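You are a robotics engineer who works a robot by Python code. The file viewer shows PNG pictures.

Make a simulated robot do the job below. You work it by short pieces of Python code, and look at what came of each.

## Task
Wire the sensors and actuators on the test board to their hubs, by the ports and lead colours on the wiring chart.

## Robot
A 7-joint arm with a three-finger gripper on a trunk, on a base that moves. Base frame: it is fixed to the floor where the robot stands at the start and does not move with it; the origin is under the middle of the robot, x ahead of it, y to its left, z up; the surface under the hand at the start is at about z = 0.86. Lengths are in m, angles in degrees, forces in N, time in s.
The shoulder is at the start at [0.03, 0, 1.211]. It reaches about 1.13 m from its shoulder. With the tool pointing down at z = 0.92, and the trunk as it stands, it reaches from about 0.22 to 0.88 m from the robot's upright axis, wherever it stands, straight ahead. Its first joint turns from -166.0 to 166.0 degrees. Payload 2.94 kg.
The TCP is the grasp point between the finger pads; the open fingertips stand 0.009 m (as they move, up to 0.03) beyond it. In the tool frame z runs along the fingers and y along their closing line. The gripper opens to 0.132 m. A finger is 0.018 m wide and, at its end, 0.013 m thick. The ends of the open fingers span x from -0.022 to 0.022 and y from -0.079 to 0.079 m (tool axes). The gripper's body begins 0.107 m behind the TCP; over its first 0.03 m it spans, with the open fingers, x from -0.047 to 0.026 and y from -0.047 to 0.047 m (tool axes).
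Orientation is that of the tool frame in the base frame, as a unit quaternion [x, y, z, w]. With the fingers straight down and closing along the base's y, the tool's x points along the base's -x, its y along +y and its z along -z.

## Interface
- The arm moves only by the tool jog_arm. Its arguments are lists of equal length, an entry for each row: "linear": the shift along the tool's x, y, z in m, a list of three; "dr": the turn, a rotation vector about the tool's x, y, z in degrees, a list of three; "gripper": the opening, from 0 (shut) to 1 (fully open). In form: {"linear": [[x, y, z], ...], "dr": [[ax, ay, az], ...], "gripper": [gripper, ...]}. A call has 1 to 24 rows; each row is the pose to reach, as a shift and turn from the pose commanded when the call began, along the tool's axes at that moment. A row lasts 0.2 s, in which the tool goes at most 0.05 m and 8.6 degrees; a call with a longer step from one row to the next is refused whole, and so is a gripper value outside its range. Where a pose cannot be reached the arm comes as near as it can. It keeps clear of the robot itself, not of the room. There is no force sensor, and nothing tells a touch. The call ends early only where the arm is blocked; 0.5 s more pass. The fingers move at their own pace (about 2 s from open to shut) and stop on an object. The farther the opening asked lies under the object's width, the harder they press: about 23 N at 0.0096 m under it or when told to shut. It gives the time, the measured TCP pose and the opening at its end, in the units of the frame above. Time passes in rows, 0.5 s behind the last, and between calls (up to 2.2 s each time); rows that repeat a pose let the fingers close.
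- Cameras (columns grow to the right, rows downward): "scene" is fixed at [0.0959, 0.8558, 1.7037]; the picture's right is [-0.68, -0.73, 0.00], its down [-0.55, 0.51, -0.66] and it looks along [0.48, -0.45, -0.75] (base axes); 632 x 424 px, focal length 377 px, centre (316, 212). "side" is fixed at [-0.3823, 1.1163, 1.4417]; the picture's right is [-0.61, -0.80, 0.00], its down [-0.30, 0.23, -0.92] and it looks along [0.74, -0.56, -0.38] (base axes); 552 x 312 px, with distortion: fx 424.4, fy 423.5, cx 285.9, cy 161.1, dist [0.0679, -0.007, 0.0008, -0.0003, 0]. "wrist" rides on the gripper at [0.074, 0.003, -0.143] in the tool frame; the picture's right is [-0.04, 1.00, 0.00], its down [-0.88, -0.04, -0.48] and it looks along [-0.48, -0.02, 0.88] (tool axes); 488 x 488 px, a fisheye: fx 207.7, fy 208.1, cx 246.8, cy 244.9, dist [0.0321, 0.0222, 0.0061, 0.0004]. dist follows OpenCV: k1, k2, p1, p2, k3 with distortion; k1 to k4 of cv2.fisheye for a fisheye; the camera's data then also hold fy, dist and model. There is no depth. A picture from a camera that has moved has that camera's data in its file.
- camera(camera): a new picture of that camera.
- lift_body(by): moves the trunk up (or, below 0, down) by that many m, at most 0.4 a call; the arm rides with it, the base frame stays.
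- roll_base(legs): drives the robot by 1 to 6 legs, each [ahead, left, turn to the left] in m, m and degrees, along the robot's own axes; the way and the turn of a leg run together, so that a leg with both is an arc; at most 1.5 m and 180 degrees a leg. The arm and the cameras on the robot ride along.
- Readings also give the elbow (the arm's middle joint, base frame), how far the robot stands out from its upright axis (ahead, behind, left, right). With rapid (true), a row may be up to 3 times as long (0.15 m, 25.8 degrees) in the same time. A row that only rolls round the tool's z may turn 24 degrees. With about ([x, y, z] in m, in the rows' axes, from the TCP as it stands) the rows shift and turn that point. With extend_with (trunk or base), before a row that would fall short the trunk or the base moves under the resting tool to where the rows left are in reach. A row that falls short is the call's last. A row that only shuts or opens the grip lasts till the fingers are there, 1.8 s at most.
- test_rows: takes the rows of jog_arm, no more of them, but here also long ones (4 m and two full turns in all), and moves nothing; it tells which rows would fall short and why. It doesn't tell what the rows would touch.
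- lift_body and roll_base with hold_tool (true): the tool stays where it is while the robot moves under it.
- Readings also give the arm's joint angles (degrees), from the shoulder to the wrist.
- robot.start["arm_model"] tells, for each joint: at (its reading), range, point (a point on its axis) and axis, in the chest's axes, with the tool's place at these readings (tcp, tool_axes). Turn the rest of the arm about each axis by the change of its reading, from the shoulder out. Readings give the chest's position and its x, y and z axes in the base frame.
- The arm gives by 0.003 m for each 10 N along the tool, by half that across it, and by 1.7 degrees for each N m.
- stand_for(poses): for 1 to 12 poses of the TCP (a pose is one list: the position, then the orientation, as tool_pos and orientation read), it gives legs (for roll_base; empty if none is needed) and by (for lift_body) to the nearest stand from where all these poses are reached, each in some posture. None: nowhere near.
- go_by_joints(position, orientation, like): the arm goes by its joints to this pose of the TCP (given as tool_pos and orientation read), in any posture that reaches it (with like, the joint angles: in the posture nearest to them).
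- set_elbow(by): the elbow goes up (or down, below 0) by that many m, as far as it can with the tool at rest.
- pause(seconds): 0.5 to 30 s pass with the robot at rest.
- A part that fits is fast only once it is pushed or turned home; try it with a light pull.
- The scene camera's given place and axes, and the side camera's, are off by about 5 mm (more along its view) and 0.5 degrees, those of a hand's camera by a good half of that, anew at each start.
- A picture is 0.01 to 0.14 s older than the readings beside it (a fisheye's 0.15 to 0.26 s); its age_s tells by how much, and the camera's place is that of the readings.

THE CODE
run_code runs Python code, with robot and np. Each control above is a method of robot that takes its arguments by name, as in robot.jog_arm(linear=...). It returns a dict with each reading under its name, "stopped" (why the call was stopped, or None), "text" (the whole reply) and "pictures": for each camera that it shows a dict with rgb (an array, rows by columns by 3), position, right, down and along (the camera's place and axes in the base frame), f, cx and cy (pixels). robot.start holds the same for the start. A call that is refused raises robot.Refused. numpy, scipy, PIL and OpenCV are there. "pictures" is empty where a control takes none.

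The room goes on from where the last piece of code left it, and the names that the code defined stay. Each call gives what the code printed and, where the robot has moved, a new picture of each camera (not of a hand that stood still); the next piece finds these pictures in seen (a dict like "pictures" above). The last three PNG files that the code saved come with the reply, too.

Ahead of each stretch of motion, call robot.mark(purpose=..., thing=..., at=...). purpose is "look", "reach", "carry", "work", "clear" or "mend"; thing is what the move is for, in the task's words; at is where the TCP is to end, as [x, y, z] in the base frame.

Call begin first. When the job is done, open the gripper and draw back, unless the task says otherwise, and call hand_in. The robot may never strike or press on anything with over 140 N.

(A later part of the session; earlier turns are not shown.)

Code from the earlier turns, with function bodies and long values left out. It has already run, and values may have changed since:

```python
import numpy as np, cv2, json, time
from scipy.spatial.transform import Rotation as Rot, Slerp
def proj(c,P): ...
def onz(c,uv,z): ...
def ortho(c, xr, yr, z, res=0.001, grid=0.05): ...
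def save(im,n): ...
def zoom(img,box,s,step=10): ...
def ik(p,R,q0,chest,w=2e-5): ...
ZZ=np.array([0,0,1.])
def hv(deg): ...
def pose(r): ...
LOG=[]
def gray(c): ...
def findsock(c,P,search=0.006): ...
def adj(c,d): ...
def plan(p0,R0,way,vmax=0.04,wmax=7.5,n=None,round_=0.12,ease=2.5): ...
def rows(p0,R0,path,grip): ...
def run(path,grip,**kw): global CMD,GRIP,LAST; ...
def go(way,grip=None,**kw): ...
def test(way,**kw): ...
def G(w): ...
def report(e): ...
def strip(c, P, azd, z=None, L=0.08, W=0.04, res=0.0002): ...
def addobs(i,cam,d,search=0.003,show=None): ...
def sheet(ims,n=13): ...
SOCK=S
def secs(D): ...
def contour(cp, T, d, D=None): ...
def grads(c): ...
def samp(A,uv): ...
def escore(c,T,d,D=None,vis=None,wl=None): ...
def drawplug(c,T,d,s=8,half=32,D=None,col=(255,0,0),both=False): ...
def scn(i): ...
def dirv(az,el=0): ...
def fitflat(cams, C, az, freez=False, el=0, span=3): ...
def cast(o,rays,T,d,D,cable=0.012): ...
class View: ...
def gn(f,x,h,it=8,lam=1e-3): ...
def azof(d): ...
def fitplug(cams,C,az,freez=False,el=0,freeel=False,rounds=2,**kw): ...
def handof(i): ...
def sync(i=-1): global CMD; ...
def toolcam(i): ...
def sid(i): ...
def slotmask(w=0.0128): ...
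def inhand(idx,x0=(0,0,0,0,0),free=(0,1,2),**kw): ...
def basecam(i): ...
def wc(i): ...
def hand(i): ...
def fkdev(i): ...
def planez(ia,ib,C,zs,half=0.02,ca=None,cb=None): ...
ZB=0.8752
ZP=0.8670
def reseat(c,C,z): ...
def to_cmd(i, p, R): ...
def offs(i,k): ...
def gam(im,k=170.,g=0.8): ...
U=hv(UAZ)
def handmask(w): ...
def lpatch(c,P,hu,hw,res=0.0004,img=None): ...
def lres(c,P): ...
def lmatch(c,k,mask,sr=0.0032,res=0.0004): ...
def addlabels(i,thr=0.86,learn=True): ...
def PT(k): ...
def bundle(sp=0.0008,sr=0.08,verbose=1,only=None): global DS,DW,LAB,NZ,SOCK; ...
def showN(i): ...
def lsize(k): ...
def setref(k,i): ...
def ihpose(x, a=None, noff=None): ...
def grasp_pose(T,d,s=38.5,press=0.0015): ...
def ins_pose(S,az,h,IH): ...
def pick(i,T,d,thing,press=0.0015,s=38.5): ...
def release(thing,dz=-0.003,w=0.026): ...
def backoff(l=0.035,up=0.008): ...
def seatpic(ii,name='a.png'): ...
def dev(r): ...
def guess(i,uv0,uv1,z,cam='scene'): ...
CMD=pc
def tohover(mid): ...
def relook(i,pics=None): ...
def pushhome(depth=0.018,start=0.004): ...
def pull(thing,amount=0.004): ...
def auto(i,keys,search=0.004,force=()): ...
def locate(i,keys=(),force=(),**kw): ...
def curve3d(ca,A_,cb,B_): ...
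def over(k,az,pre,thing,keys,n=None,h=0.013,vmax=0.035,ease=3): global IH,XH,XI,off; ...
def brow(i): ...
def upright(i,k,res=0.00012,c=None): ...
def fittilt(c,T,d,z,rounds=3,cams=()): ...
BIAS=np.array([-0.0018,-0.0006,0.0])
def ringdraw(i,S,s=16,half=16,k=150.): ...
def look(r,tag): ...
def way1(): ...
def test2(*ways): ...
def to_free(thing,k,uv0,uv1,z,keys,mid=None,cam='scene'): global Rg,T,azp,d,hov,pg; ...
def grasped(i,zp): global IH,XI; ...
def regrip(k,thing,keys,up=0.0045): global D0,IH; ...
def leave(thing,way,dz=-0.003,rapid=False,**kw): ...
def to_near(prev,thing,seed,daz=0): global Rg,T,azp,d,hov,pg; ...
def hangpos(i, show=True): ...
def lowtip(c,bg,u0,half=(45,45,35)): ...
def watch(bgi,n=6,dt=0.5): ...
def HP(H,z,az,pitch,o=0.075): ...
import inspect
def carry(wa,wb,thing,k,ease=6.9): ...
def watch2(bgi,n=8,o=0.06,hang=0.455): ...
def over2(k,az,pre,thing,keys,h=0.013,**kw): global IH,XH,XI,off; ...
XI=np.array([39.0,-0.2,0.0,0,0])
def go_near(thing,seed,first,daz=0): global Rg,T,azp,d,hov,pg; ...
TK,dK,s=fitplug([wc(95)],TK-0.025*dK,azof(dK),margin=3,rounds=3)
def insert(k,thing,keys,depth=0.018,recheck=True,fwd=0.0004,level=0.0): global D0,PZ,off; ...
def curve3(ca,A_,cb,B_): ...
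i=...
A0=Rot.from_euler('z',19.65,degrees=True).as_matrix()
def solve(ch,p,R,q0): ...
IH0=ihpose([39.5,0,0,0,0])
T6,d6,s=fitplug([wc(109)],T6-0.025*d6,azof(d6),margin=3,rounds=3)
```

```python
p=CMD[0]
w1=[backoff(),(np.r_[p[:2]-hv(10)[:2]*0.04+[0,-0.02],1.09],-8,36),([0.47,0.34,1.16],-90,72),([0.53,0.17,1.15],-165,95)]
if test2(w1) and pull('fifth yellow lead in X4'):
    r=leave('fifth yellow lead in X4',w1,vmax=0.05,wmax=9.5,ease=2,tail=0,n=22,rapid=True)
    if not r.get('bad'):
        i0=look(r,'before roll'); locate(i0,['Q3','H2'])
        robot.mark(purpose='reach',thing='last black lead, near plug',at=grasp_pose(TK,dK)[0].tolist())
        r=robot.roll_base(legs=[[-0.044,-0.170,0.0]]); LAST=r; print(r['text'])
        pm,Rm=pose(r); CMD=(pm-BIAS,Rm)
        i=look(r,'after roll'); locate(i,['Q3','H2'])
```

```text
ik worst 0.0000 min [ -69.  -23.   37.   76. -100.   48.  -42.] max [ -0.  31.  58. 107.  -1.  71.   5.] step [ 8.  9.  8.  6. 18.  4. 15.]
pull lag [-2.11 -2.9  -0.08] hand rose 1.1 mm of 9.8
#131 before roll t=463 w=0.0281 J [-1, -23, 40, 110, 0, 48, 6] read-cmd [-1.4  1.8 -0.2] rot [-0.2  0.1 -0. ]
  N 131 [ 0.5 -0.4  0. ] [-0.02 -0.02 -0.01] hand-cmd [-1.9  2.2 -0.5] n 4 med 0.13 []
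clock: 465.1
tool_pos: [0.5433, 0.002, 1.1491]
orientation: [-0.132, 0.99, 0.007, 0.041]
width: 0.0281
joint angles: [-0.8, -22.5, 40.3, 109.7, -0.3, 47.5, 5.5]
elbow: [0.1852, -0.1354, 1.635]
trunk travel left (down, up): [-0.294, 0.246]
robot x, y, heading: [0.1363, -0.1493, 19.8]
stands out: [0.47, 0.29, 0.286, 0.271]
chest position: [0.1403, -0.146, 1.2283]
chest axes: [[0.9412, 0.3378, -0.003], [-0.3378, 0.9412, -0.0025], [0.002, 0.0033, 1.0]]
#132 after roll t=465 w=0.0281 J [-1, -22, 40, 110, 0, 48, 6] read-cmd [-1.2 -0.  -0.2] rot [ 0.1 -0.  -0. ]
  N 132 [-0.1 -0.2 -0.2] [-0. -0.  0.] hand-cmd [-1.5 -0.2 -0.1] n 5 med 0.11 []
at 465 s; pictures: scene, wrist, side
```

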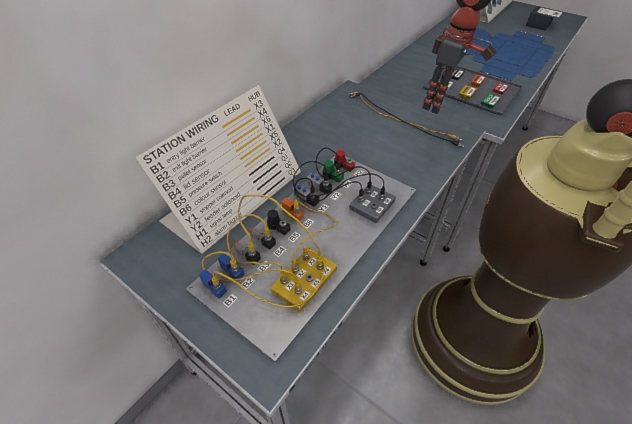

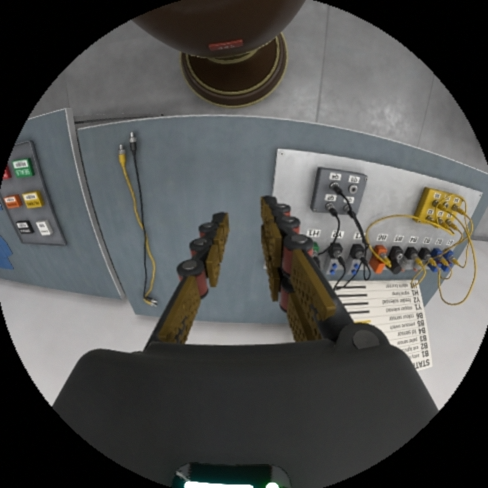

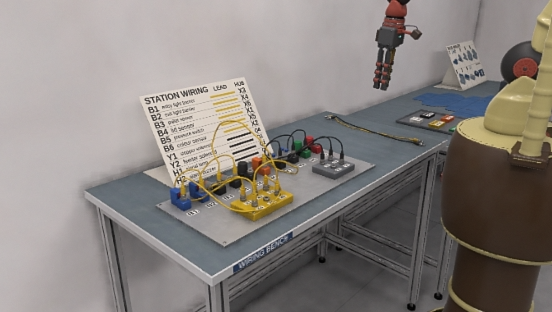

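```python
save(np.hstack([ortho(wc(132),(0.5,1.06),(-0.32,-0.12),0.865,0.0006),ortho(scn(132),(0.5,1.06),(-0.32,-0.12),0.865,0.0006)]),'b.png')
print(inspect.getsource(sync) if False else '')
T,d=TK,dK
pg,Rg=grasp_pose(T,d); hov=pg+[0,0,0.04]-BIAS; azp=azof(d)%360-540
w2=[([0.555,-0.10,1.12],-225,100),([0.555,-0.19,1.06],-288,100),(hov+[0,0,0.05],azp+14,104),(hov,Rg)]
if test2(w2):
    robot.mark(purpose='reach',thing='last black lead, near plug',at=pg.tolist())
    r=run(plan(*CMD,w2,vmax=0.045,wmax=9.5,ease=2,tail=4,n=24),G(0.026),rapid=True)
    i=look(r,'hover near'); locate(i,[])
    T,d,s=fitplug([wc(i)],T-0.025*d,azof(d),margin=4,rounds=4); print(T,round(azof(d),1),round(s,1))
    save(drawplug(wc(i),T,d,8,28,both=True),'a.png')
    n=np.cross(ZZ,d)
    for s_ in (0.0,0.011,0.02,0.04,0.052): q=T6-s_*d6; print(s_,'s %.1f lat %.1f'%((T-q)@d*1e3,(q-T)@n*1e3))
```

```text
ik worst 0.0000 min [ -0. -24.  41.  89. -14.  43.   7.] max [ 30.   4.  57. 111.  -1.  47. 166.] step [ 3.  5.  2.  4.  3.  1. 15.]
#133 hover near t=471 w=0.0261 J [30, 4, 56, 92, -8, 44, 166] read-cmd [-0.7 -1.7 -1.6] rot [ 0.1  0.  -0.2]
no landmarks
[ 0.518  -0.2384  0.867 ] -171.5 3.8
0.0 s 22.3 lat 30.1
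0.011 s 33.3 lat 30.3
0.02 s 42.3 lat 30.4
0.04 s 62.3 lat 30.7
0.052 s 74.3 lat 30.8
at 471 s; pictures: scene, wrist, side, b.png, a.png
```

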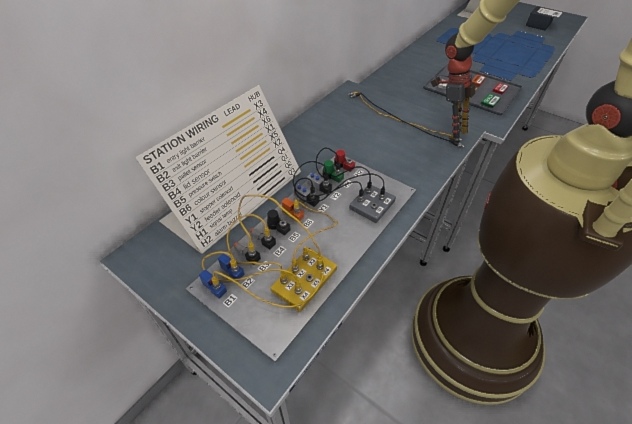

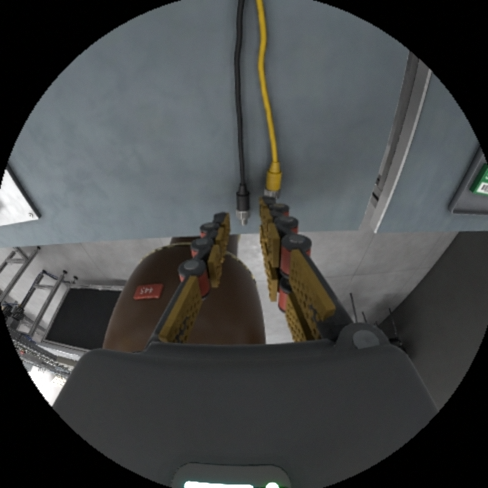

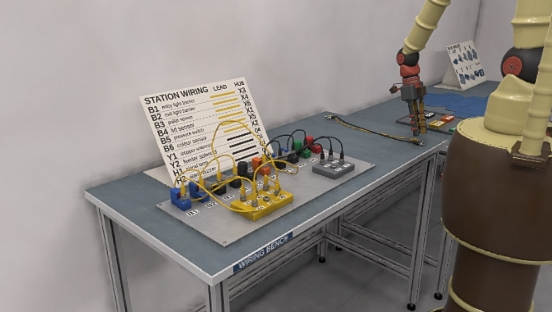

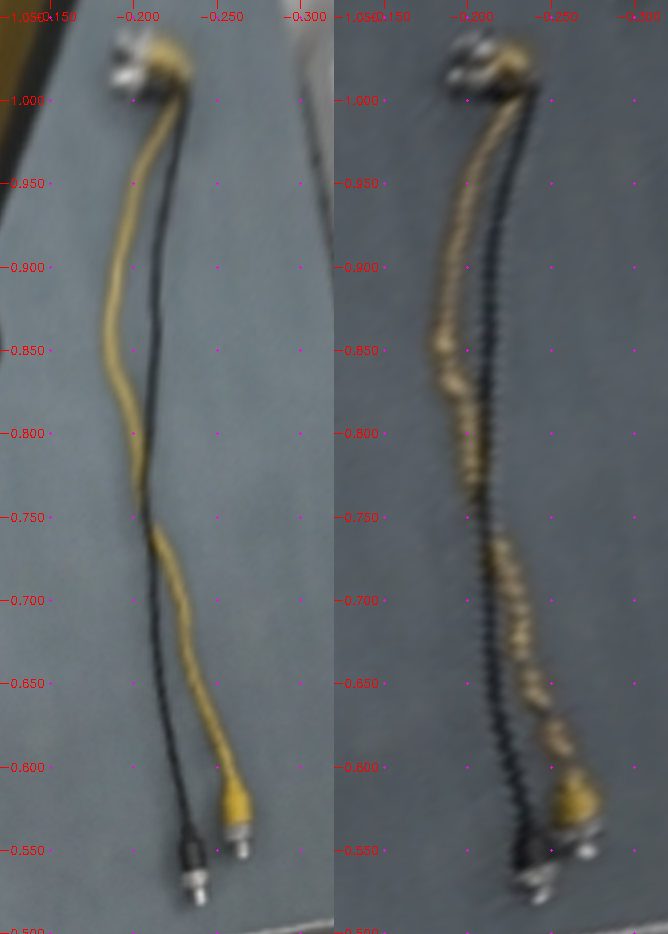

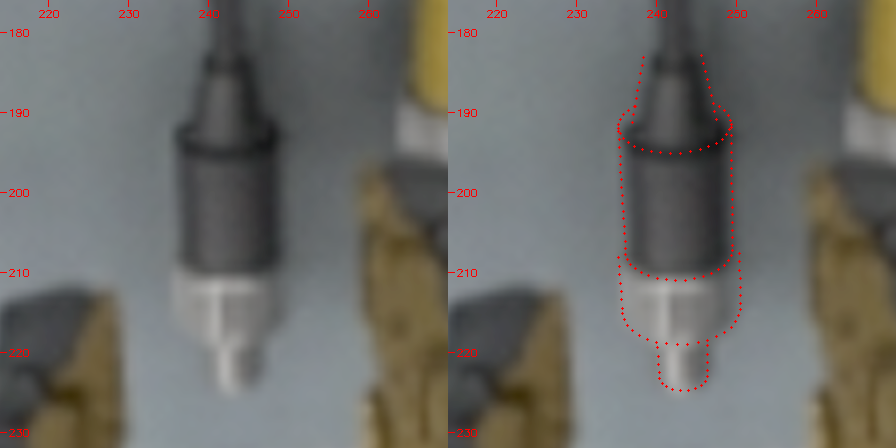

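```python
GRIP=G(0.024)
r=pick(i,T-n*0.003,d,'last black lead, near plug',s=39.4,press=0.0008)
i=look(r,'closed'); print(grasped(i,ZP))
```

```text
#134 closed t=473 w=0.0128 J [30, 7, 58, 89, -7, 41, 168] read-cmd [-1.1 -2.4 -0.8] rot [ 0.   0.1 -0.2]
in hand [38.61  0.04 -0.23  0.    0.  ] 4.4 low corner z 0.8583 tip z-plane -0.2 mm
True
at 473 s; pictures: scene, wrist, side, g.png
```

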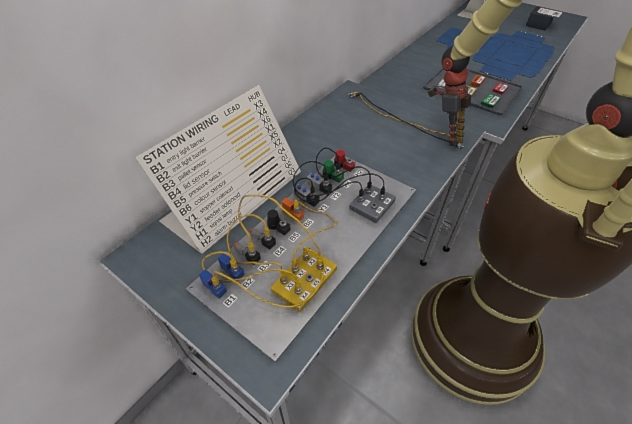

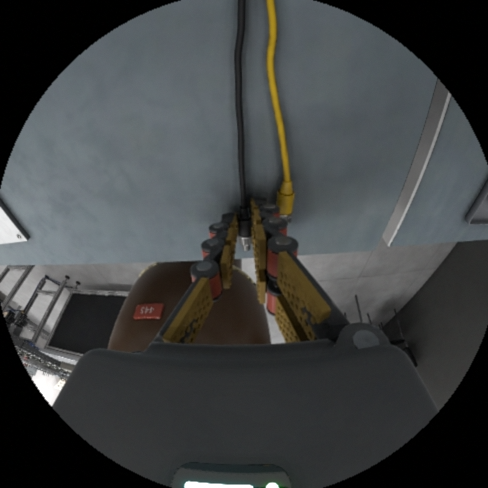

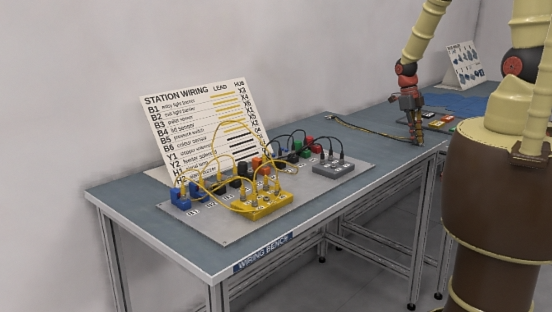

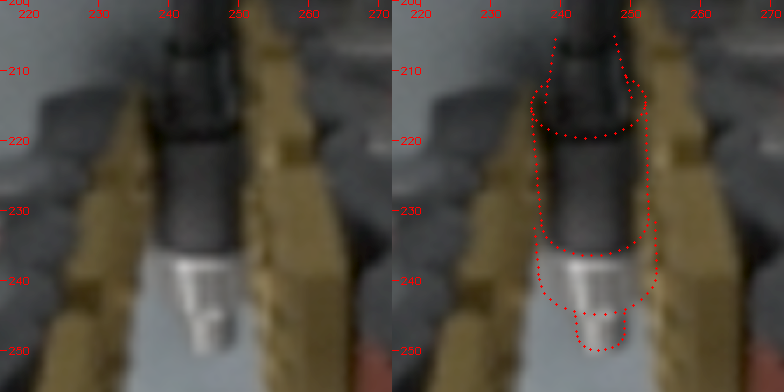

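```python
p0=CMD[0]; az0=azof(CMD[1][:,0]); print(p0,az0)
wa=[(p0+[0.004,0.002,0.05],az0+3,106),([0.62,-0.22,1.10],az0+18,100),([0.75,-0.225,1.25],58,94),HP([0.89,-0.19],1.365,98,92),HP([0.80,-0.10],1.50,140,96)]
wb=[HP([0.66,0.04],1.52,195,98,0.07),HP([0.53,0.19],1.515,250,84,0.07),HP([0.47,0.31],1.47,300,60,0.075),HP([0.472,0.40],1.395,335,44,0.08)]
q=plan(*CMD,wa,n=24,ease=2.5,tail=0,vmax=0.045,wmax=8.2); P=np.array([CMD[0]]+[a[0] for a in q]); Rr=Rot.from_matrix([CMD[1]]+[a[1] for a in q])
print(np.linalg.norm(np.diff(P,axis=0),axis=1).max(), np.degrees((Rr[:-1].inv()*Rr[1:]).magnitude()).max())
if test2(wa,wb):
    robot.mark(purpose='carry',thing='last black lead to Q3',at=(SOCK['Q3']+[-0.025,0.0,0.05]).tolist())
    r=run(q,0.0)
    i=look(r,'lifted')
    save(zoom(LOG[i]['pics']['scene']['rgb'],(300,0,500,200),4),'a.png')
```

```text
[ 0.5578 -0.2279  0.8941] 8.450461142783752
0.03998244075464356 7.285689204408442
ik worst 0.0015 min [-65.  -5. -10.  26. -43.  42. -69.] max [ 29.  39.  57.  92.  -1. 115. 168.] step [ 7. 15. 18. 16.  7. 11. 16.]
#135 lifted t=478 w=0.0128 J [19, 37, 0, 28, -4, 110, 39] read-cmd [-0.4 -3.1  1.7] rot [-0.1  0.1  0.1]
at 479 s; pictures: scene, wrist, side, a.png
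```

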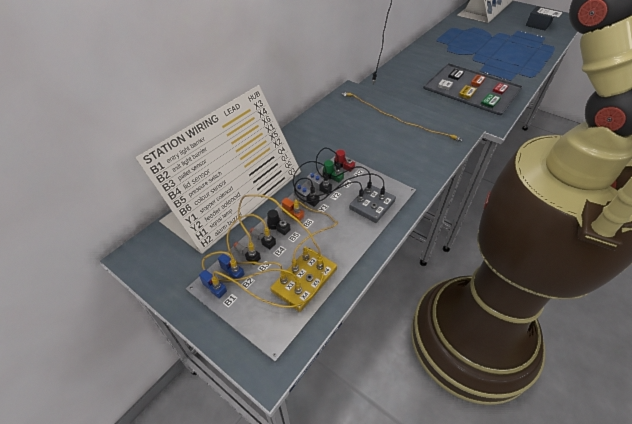

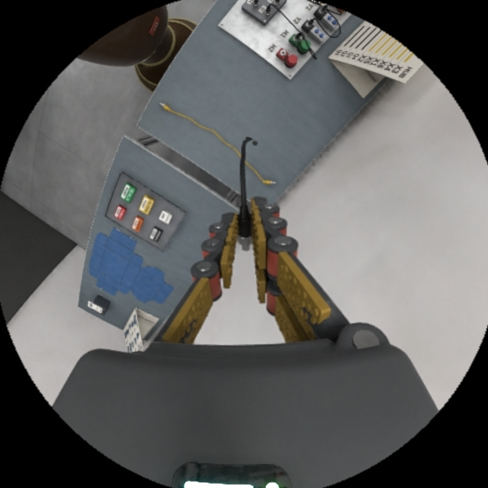

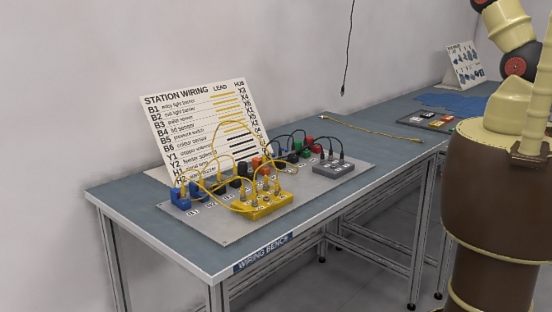

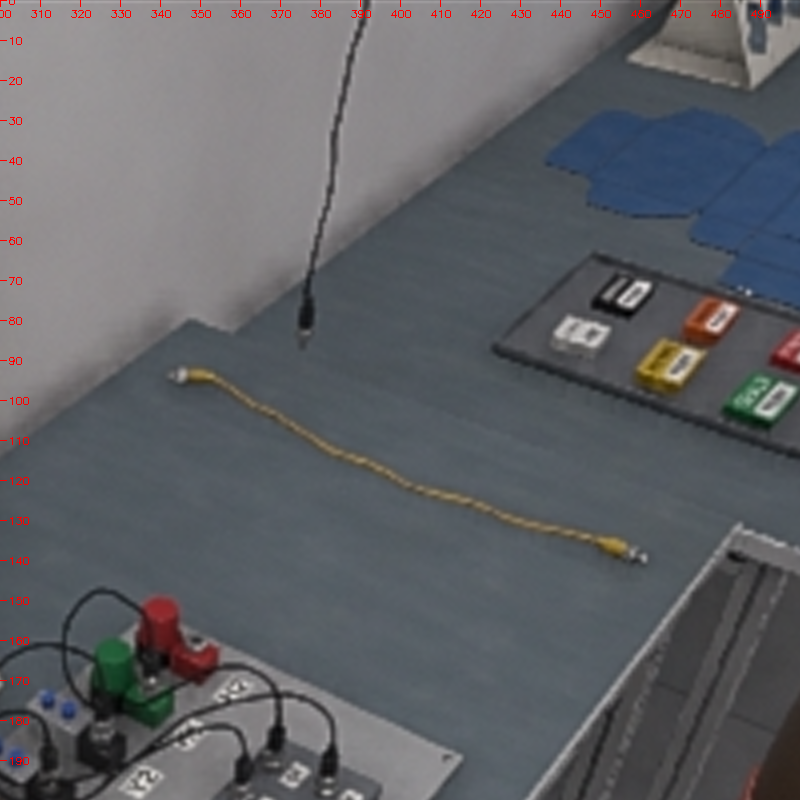

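```python
print(test2(wb))
r=run(plan(*CMD,wb,n=24,vmax=0.045,wmax=8.2,ease=6.9,tail=0),0.0,rapid=True); i=look(r,'hanging'); hangpos(i)
print(CMD[0]); Pw=watch2(135,6,o=0.08,hang=0.445)
```

```text
ik worst 0.0027 min [-66.  11. -10.  28. -43.  98. -69.] max [ 18.  37.  10.  74.  -1. 115.  38.] step [ 7. 10. 18. 10.  7.  7.  9.]
False
#136 hanging t=487 w=0.0128 J [-66, 18, 16, 64, -43, 98, -69] read-cmd [-3.7 -2.4 -1. ] rot [0.2 0.1 0.2]
expected tip [0.4675 0.4021 0.935 ]
[0.3995 0.4338 1.395 ]
None [347.8 232. ] [303.3 169. ] [0.484  0.3911 0.9533] [0.4853 0.388  0.95  ]
None [346.9 240. ] [303. 174.] [0.4709 0.4049 0.9454] [0.4689 0.4082 0.95  ]
None [348.8 246. ] [304.9 174. ] [0.4482 0.4198 0.957 ] [0.4528 0.4184 0.95  ]
None [351.4 243. ] [307.5 170. ] [0.444  0.4151 0.9692] [0.4548 0.4069 0.95  ]
None [351.5 233. ] [306.6 168. ] [0.4715 0.3904 0.9604] [0.4767 0.3836 0.95  ]
None [349.5 231. ] [304.5 169. ] [0.4844 0.3854 0.9518] [0.4847 0.3826 0.95  ]
mid [0.469  0.4005 0.95  ] amp [0.0162 0.0179 0.    ]
at 489 s; pictures: scene, wrist, side, h.png
```

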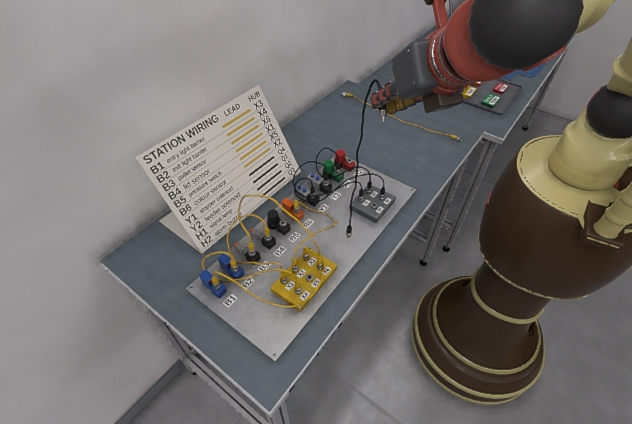

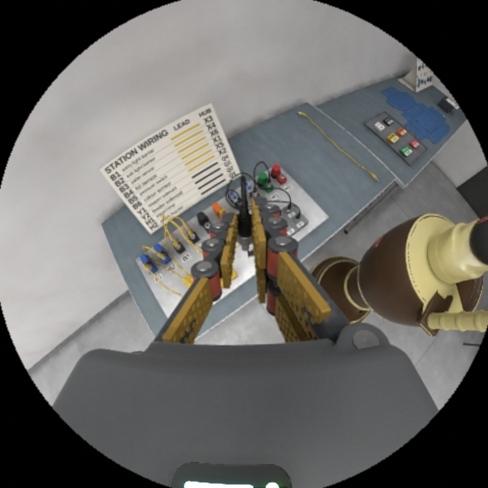

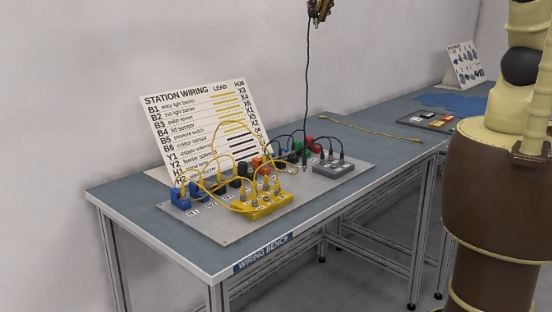

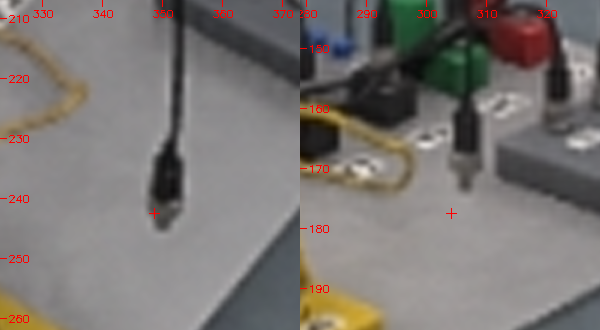

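```python
print(curve3(scn(130),[(383,184),(380,177),(372,173.5),(360,175),(348,179),(340,184),(330,192)],sid(109),[(342,152),(341,144),(336,138),(327,136),(318,138),(310,144),(302,151),(294,156)]).round(3))
print(curve3(scn(130),[(361,187),(358,182.5),(351,181.5),(343,184)],sid(109),[(322,153),(321,147),(317,143.5),(311,144),(304,149),(296,155)]).round(3))
print(curve3(scn(130),[(370,178),(367,170),(358,166),(348,169),(338,175)],sid(109),[(331,149),(330,141),(326,136.5),(319,137),(311,142),(303,149)]).round(3))
wl=[(np.array([0.408,0.428,1.31]),-25,44),HP([0.485,0.32],1.295,-25,38),HP([0.505,0.225],1.235,-16,30),HP([0.555,0.228],1.11,-4,19)]
ph,Rh=ins_pose(SOCK['Q3'],2,0.013,ihpose(XI*[1,1,0.5,0,0]))
way=wl+[(ph-hv(2)*0.012+[0,0,0.05],Rh),(ph,Rh)]
print(test2(way)); q=plan(*CMD,way); print(np.array([np.r_[np.linalg.norm((a[0]-a[1][:,2]*0.268)[:2]-[0.1363,-0.1493]),(a[0]-a[1][:,2]*0.268)[2]] for a in q[::2]]).round(3).T)
print(test(way+[(ph-[0,0,0.03],Rh)]))
```

```text
[[0.546 0.175 0.937]
 [0.508 0.233 1.002]
 [0.538 0.209 0.992]
 [0.558 0.219 0.997]
 [0.58  0.245 0.994]
 [0.61  0.258 0.966]
 [0.627 0.271 0.943]
 [0.635 0.303 0.926]]
[[0.58  0.233 0.939]
 [0.559 0.26  0.972]
 [0.577 0.253 0.972]
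 [0.593 0.264 0.972]
 [0.613 0.275 0.955]]
[[0.587 0.186 0.94 ]
 [0.551 0.236 0.997]
 [0.588 0.205 0.983]
 [0.622 0.205 0.976]
 [0.647 0.218 0.956]
 [0.67  0.235 0.927]]
ik worst 0.0000 min [ -65.   -6.   16.   64. -104.   70.  -69.] max [-57.  19.  66. 107. -43.  97.  -4.] step [ 2. 10.  9. 14. 15.  6. 13.]
True
[[0.67  0.665 0.606 0.528 0.457 0.425 0.399 0.382 0.383 0.384]
 [1.574 1.513 1.465 1.412 1.34  1.243 1.152 1.069 1.03  1.027]]
every row is in reach
at 492 s; pictures: scene, wrist, side
```

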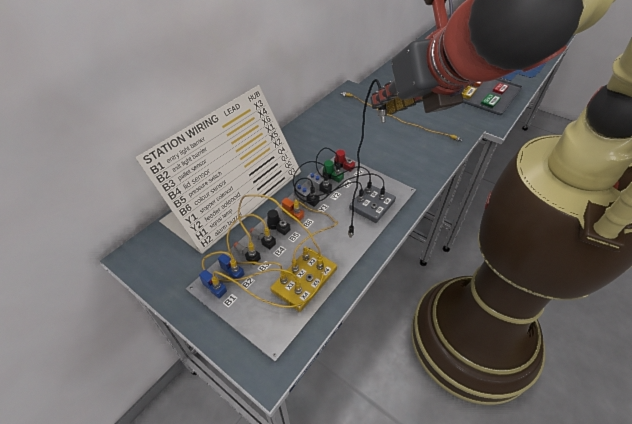

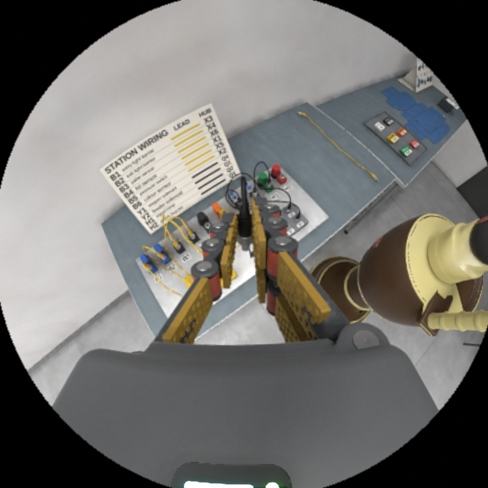

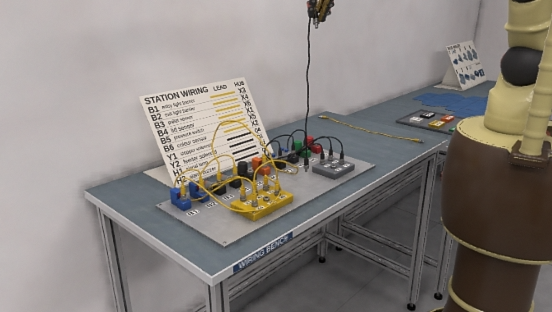

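```python
i=over2('Q3',2,lambda ph,Rh:wl+[(ph-hv(2)*0.012+[0,0,0.05],Rh)],'last black lead',['H2','B5'],n=24,vmax=0.035,ease=2.5)
if i:
    save(gam(zoom(LOG[i]['pics']['scene']['rgb'],(280,140,420,290),6,10),200.),'b.png')
    save(gam(zoom(LOG[i]['pics']['side']['rgb'],(240,110,400,220),5,10),200.),'c.png')
```

```text
ik worst 0.0000 min [ -65.   -6.   16.   64. -104.   70.  -69.] max [-57.  19.  65. 107. -43.  97.  -4.] step [ 2. 10.  9. 14. 15.  6. 13.]
#137 over Q3 t=497 w=0.0128 J [-58, 18, 64, 95, -103, 74, -3] read-cmd [-2.2 -0.9 -1. ] rot [-0.1  0.2 -0. ]
  N 137 [ 0.1  0.2 -0.4] [ 0.02 -0.03 -0.02] hand-cmd [-2.7 -1.1 -0.9] n 9 med 0.09 []
in hand now [39.61 -0.62 -1.16  0.    0.  ] 4.5 at grip [38.61  0.04 -0.23  0.    0.  ]
tip - Q3 (mm) [-0.77  0.68 11.18] axis [ 0.003  0.018 -1.   ]
at 498 s; pictures: scene, wrist, side, a.png, b.png, c.png
```

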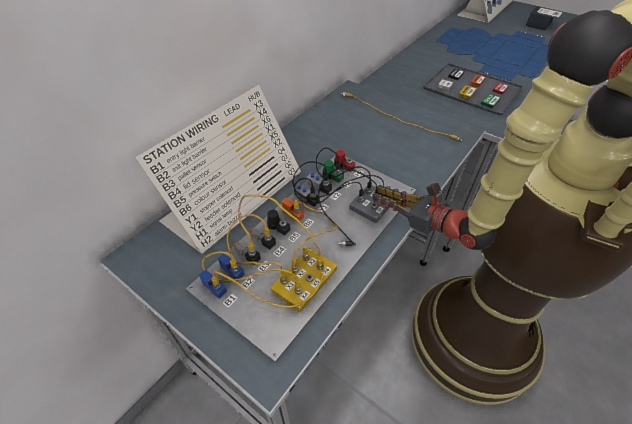

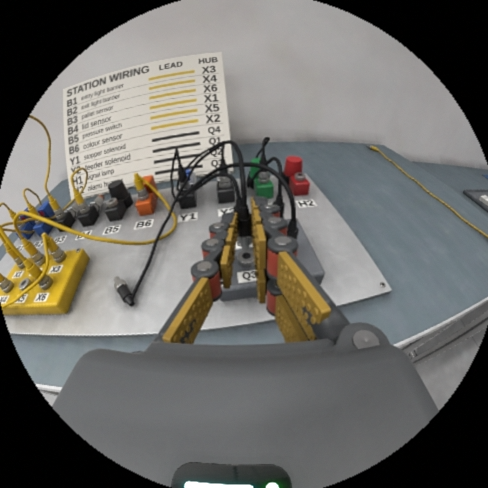

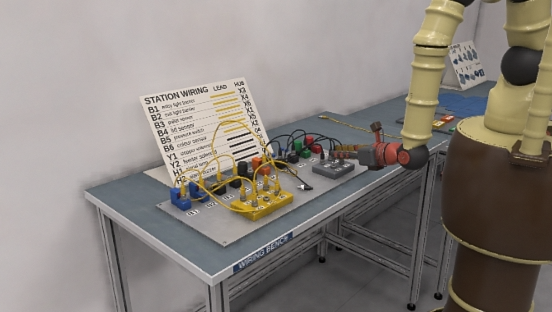

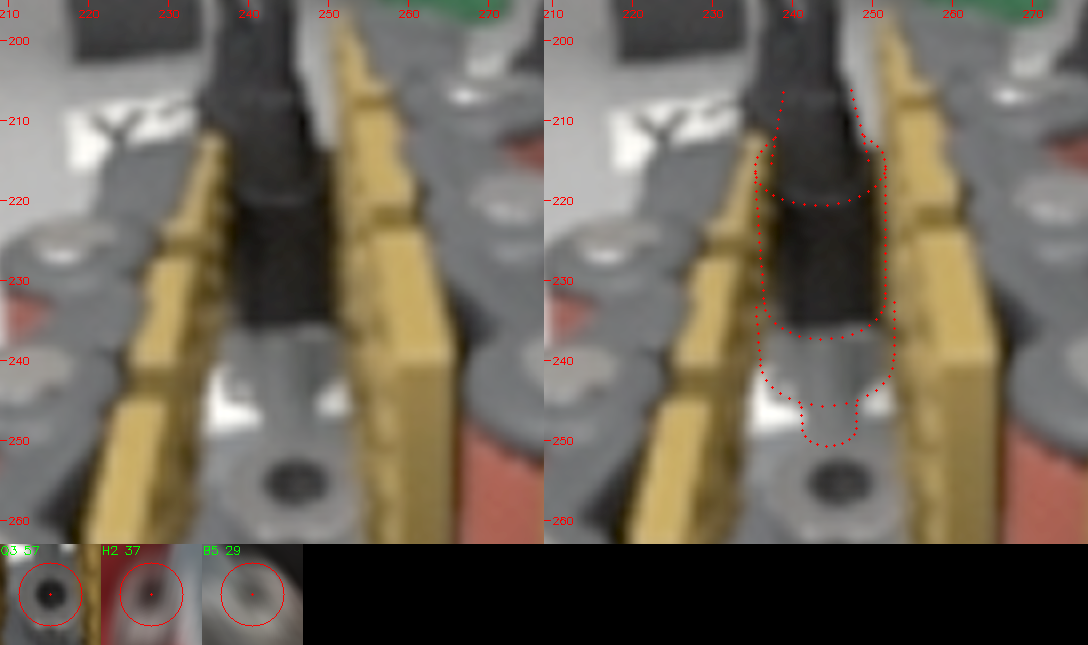

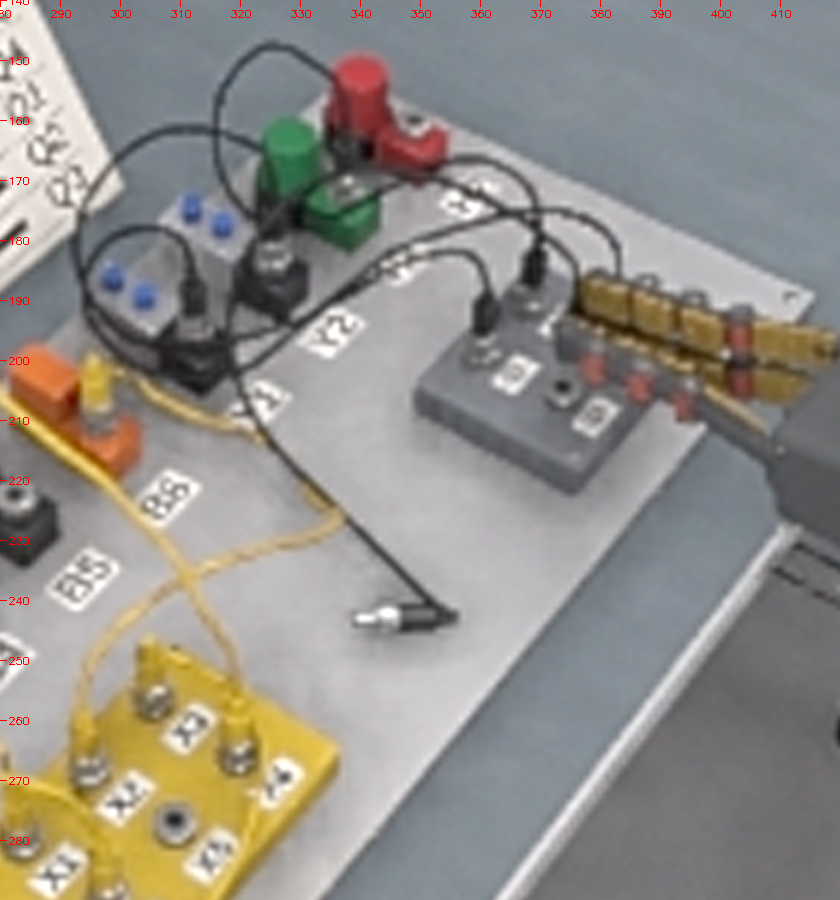

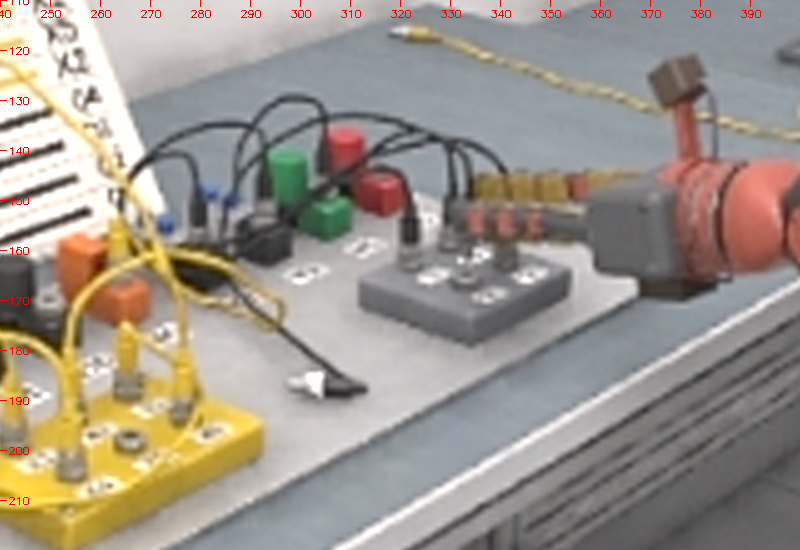

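```python
IH=ihpose([39.1,-0.25,-0.8,0,0]); off=offs(i,'Q3')
print(insert('Q3','last black lead',['H2']))
j=len(LOG)-1
save(gam(zoom(LOG[j]['pics']['scene']['rgb'],(280,140,420,290),6,10),200.),'b.png')
```

```text
tip - Q3 (mm) [-0.75  0.12 11.68] axis [ 0.003  0.011 -1.   ]
#138 low Q3 t=499 w=0.0128 J [-58, 19, 64, 94, -104, 74, -3] read-cmd [-2.1 -2.5 -0.6] rot [ 0.   0.1 -0. ]
tip - Q3 (mm) [ 0.86 -0.74  4.9 ] axis [ 0.003  0.012 -1.   ]
#139 entry Q3 t=500 w=0.0128 J [-58, 21, 64, 93, -104, 74, -2] read-cmd [-1.7 -1.4  1.4] rot [-0.2  0.4 -0. ]
tip - Q3 (mm) [ 0.34  0.24 -2.28] axis [ 0.007  0.011 -1.   ]
entry lag [0.93 2.65 0.27] slip px -0.1
push lag [5.   7.55 1.13]
#140 home Q3 t=501 w=0.0128 J [-58, 23, 65, 91, -104, 75, -1] read-cmd [-2.4 -0.1  6.1] rot [-0.2  1.5  0.2]
  N 140 [ 0.5  0.3 -0.5] [ 0.21 -0.02 -0.03] hand-cmd [-3.3 -0.7  5.7] n 5 med 0.15 []
tip - Q3 (mm) [  0.25   0.81 -11.32] axis [ 0.021  0.015 -1.   ]
slip px -0.4
True
at 501 s; pictures: scene, wrist, side, a.png, b.png
```

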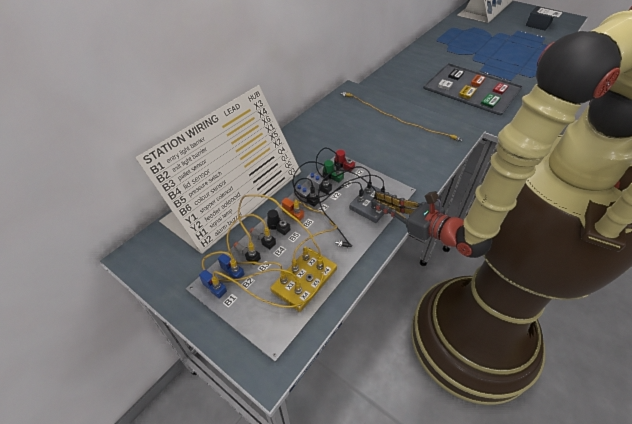

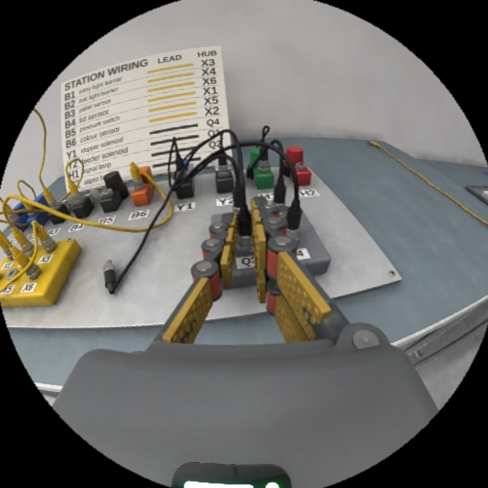

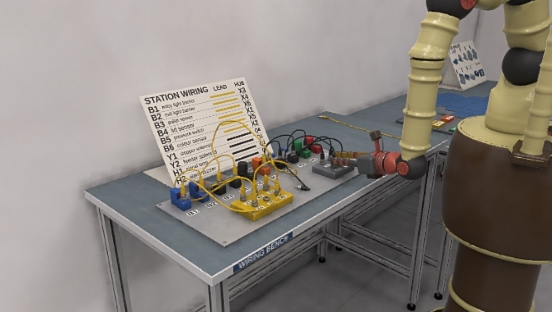

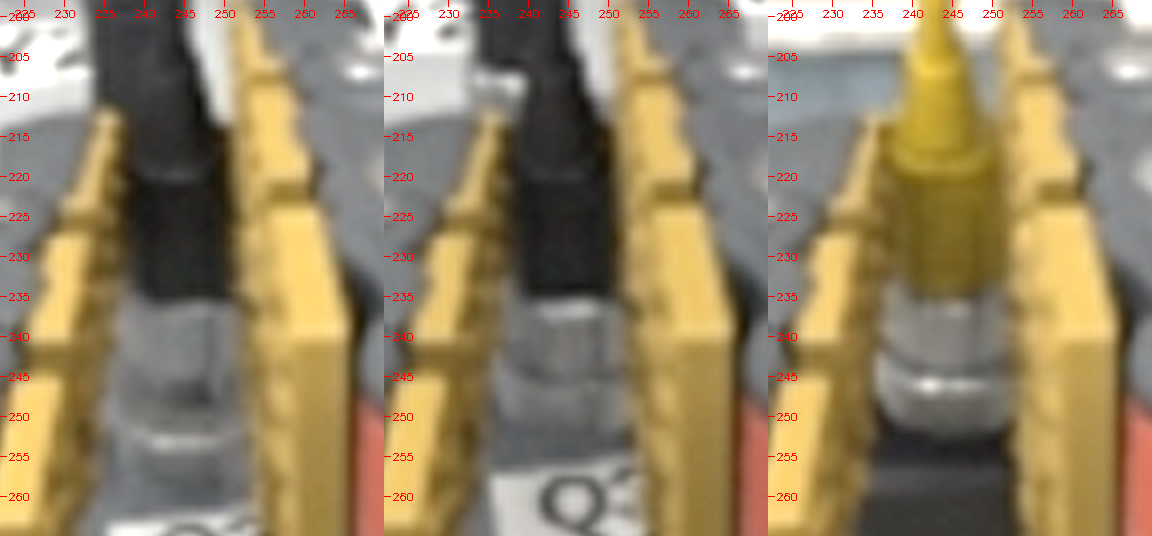

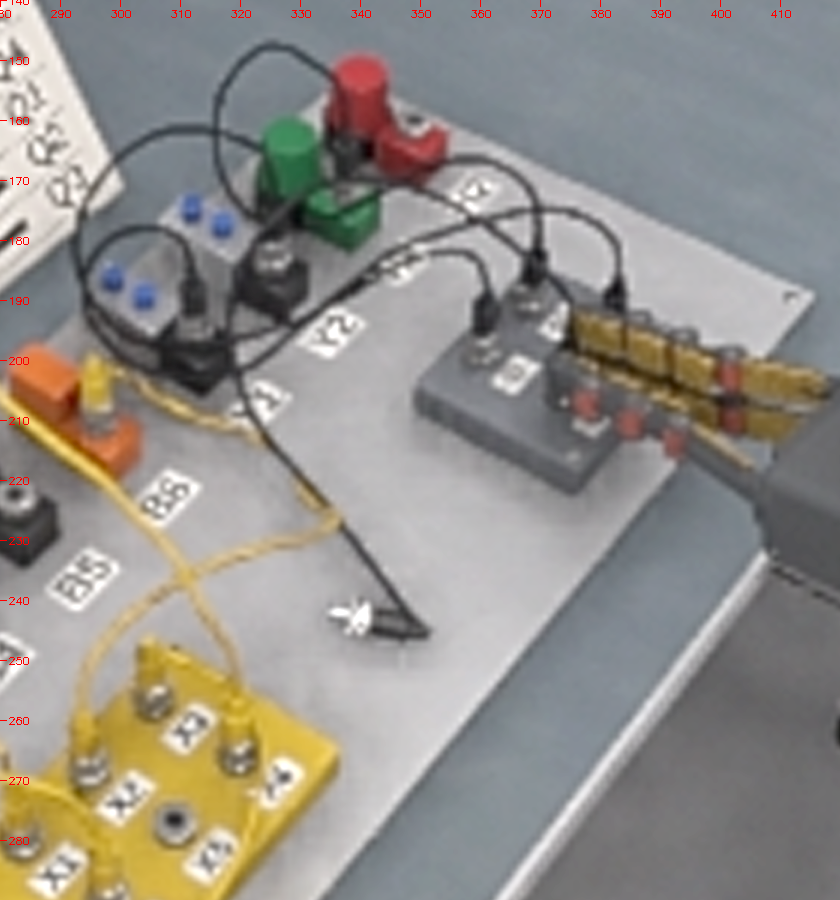

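```python
T,d=guess(140,(335,242.3),(351,245.5),ZB)
pg,Rg=grasp_pose(T,d); azp=azof(d)-180; hov=pg+[0,0,0.06]-BIAS
p=CMD[0]
way=[backoff(),(p-hv(2)*0.045+[0,0.03,0.12],-18,40),([0.46,0.33,1.07],-80,82),(hov+[0,0,0.045],azp+12,102),(hov,Rg)]
ok=test2(way); print(len(plan(*CMD,way,vmax=0.04,wmax=9.5,ease=2,tail=2)))
if ok and pull('last black lead in Q3'):
    r=leave('last black lead in Q3',way,vmax=0.04,wmax=9.5,ease=2,tail=3,n=22,rapid=True)
    i=look(r,'above free'); locate(i,['X5'])
    save(gam(zoom(LOG[i]['pics']['wrist']['rgb'],(180,130,320,270),6,10),230.),'a.png')
    save(gam(zoom(LOG[i]['pics']['side']['rgb'],(240,130,360,220),7,10),200.),'c.png')
```

```text
plug [0.5226 0.393  0.8752] 32.8 5.2
ik worst 0.0000 min [ -62.    9.   34.   83. -104.   23.  -38.] max [-38.  23.  64.  99.  -2.  73.  44.] step [ 4.  7.  9.  5. 17.  8. 20.]
22
pull lag [-3.04 -3.8  -0.69] hand rose 0.2 mm of 11.6
#141 above free t=508 w=0.0280 J [-41, 13, 45, 87, -21, 22, 47] read-cmd [-0.6 -0.5  0.2] rot [ 0.2 -0.2 -0.1]
  N 141 [ 0.  -0.  -1.1] [-0.15 -0.16 -0.24] hand-cmd [-1.8 -0.7  0.7] n 9 med 0.16 []
at 508 s; pictures: scene, wrist, side, a.png, c.png
```

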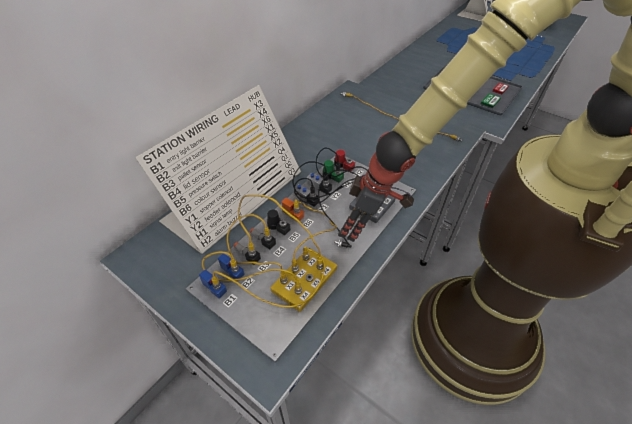

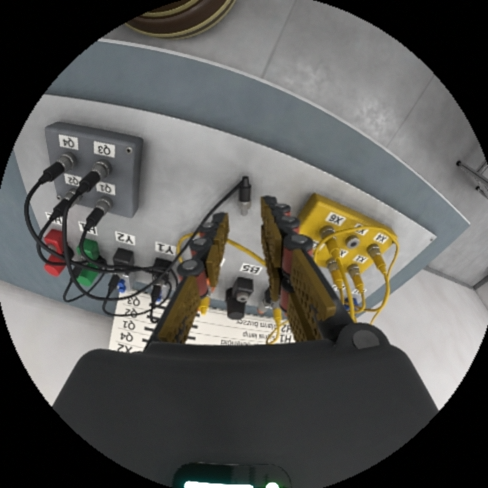

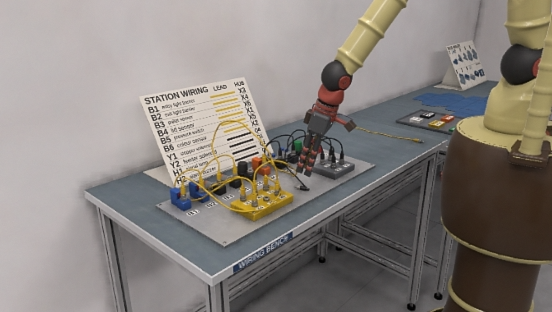

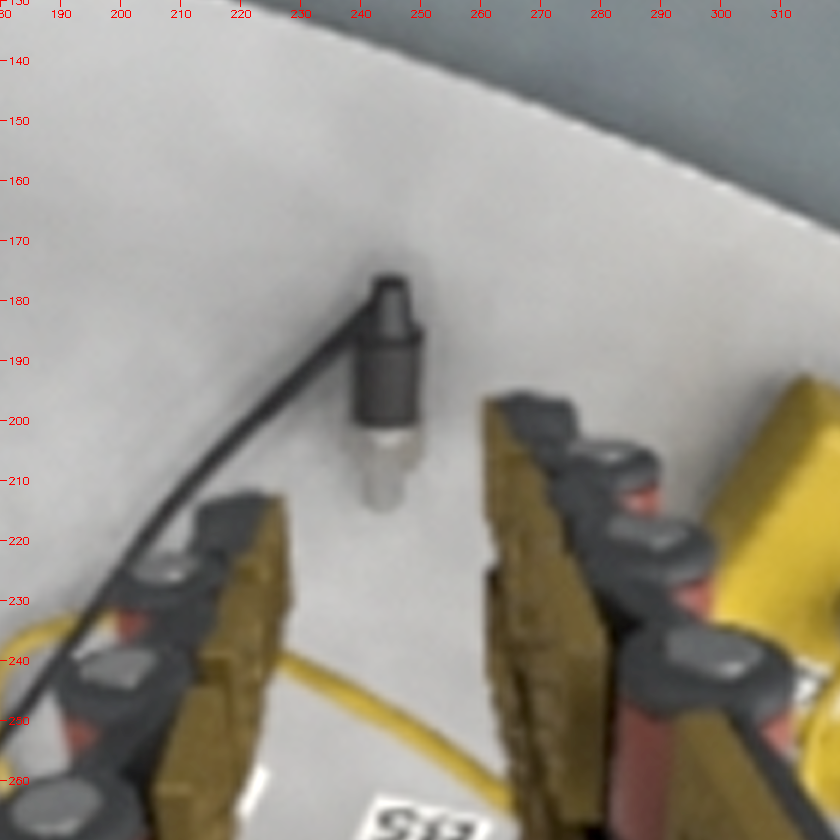

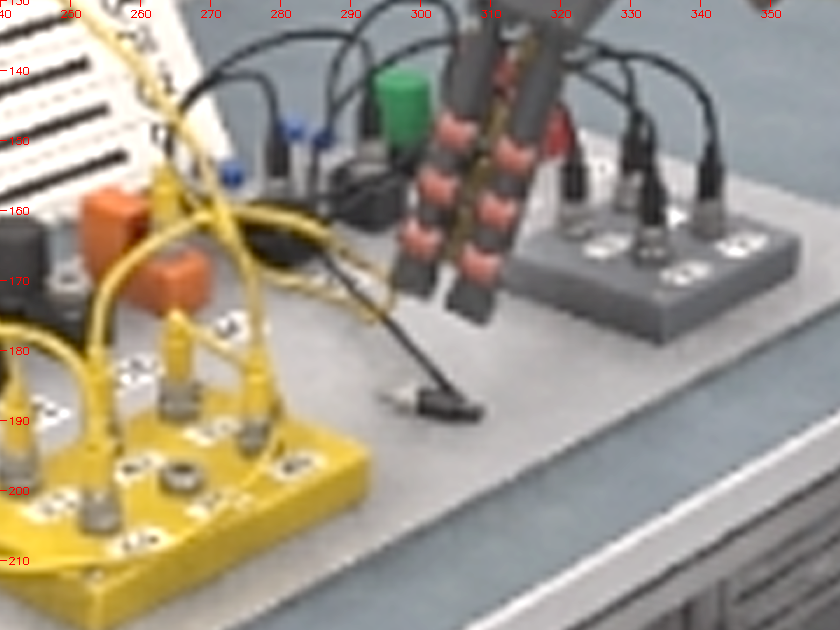

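```python
T,d=guess(i,(243.7,214.5),(245,176),ZB,'wrist'); T,d,s=fitplug([wc(i),scn(i)],T-0.025*d,azof(d),margin=4,rounds=3); print(T,azof(d),s)
n=np.cross(ZZ,d)
C=curve3(sid(i),[(305,186.5),(302,183),(298,178.5),(293,173.3),(288,168)],wc(i),[(243,180),(232,190),(222,200),(211,211),(201,224),(190,240),(180,255)])
for q in C: print(q.round(4),'s %.1f lat %.1f h %.1f'%((T-q)@d*1e3,(q-T)@n*1e3,(q[2]-0.8685)*1e3))
for q in onz(wc(i),np.array([[240,183],[232,190],[222,200],[211,211]],float),0.876): print('flat s %.1f lat %.1f'%((T-q)@d*1e3,(q-T)@n*1e3))
print(proj(sid(i),np.array([T,T-0.052*d])))
save(drawplug(wc(i),T,d,8,34,both=True),'a.png')
save(gam(zoom(LOG[i]['pics']['scene']['rgb'],(300,190,380,270),10,10),200.),'b.png')
```

```text
plug [0.5265 0.3928 0.8752] 28.3 4.5
[0.5264 0.3927 0.8752] 28.181434391474838 4.888060045074679
[0.5093 0.3634 0.8789] s 28.9 lat -17.8 h 10.4
[0.5307 0.3576 0.881 ] s 12.8 lat -32.9 h 12.5
[0.5567 0.3527 0.8854] s -7.7 lat -49.5 h 16.9
[0.5872 0.3486 0.8913] s -32.8 lat -67.6 h 22.8
flat s 41.3 lat -4.9
flat s 32.4 lat -13.5
flat s 19.1 lat -24.9
flat s 3.4 lat -38.5
[[293.9556 188.1999]
 [309.9117 191.3691]]
at 508 s; pictures: a.png, b.png
```

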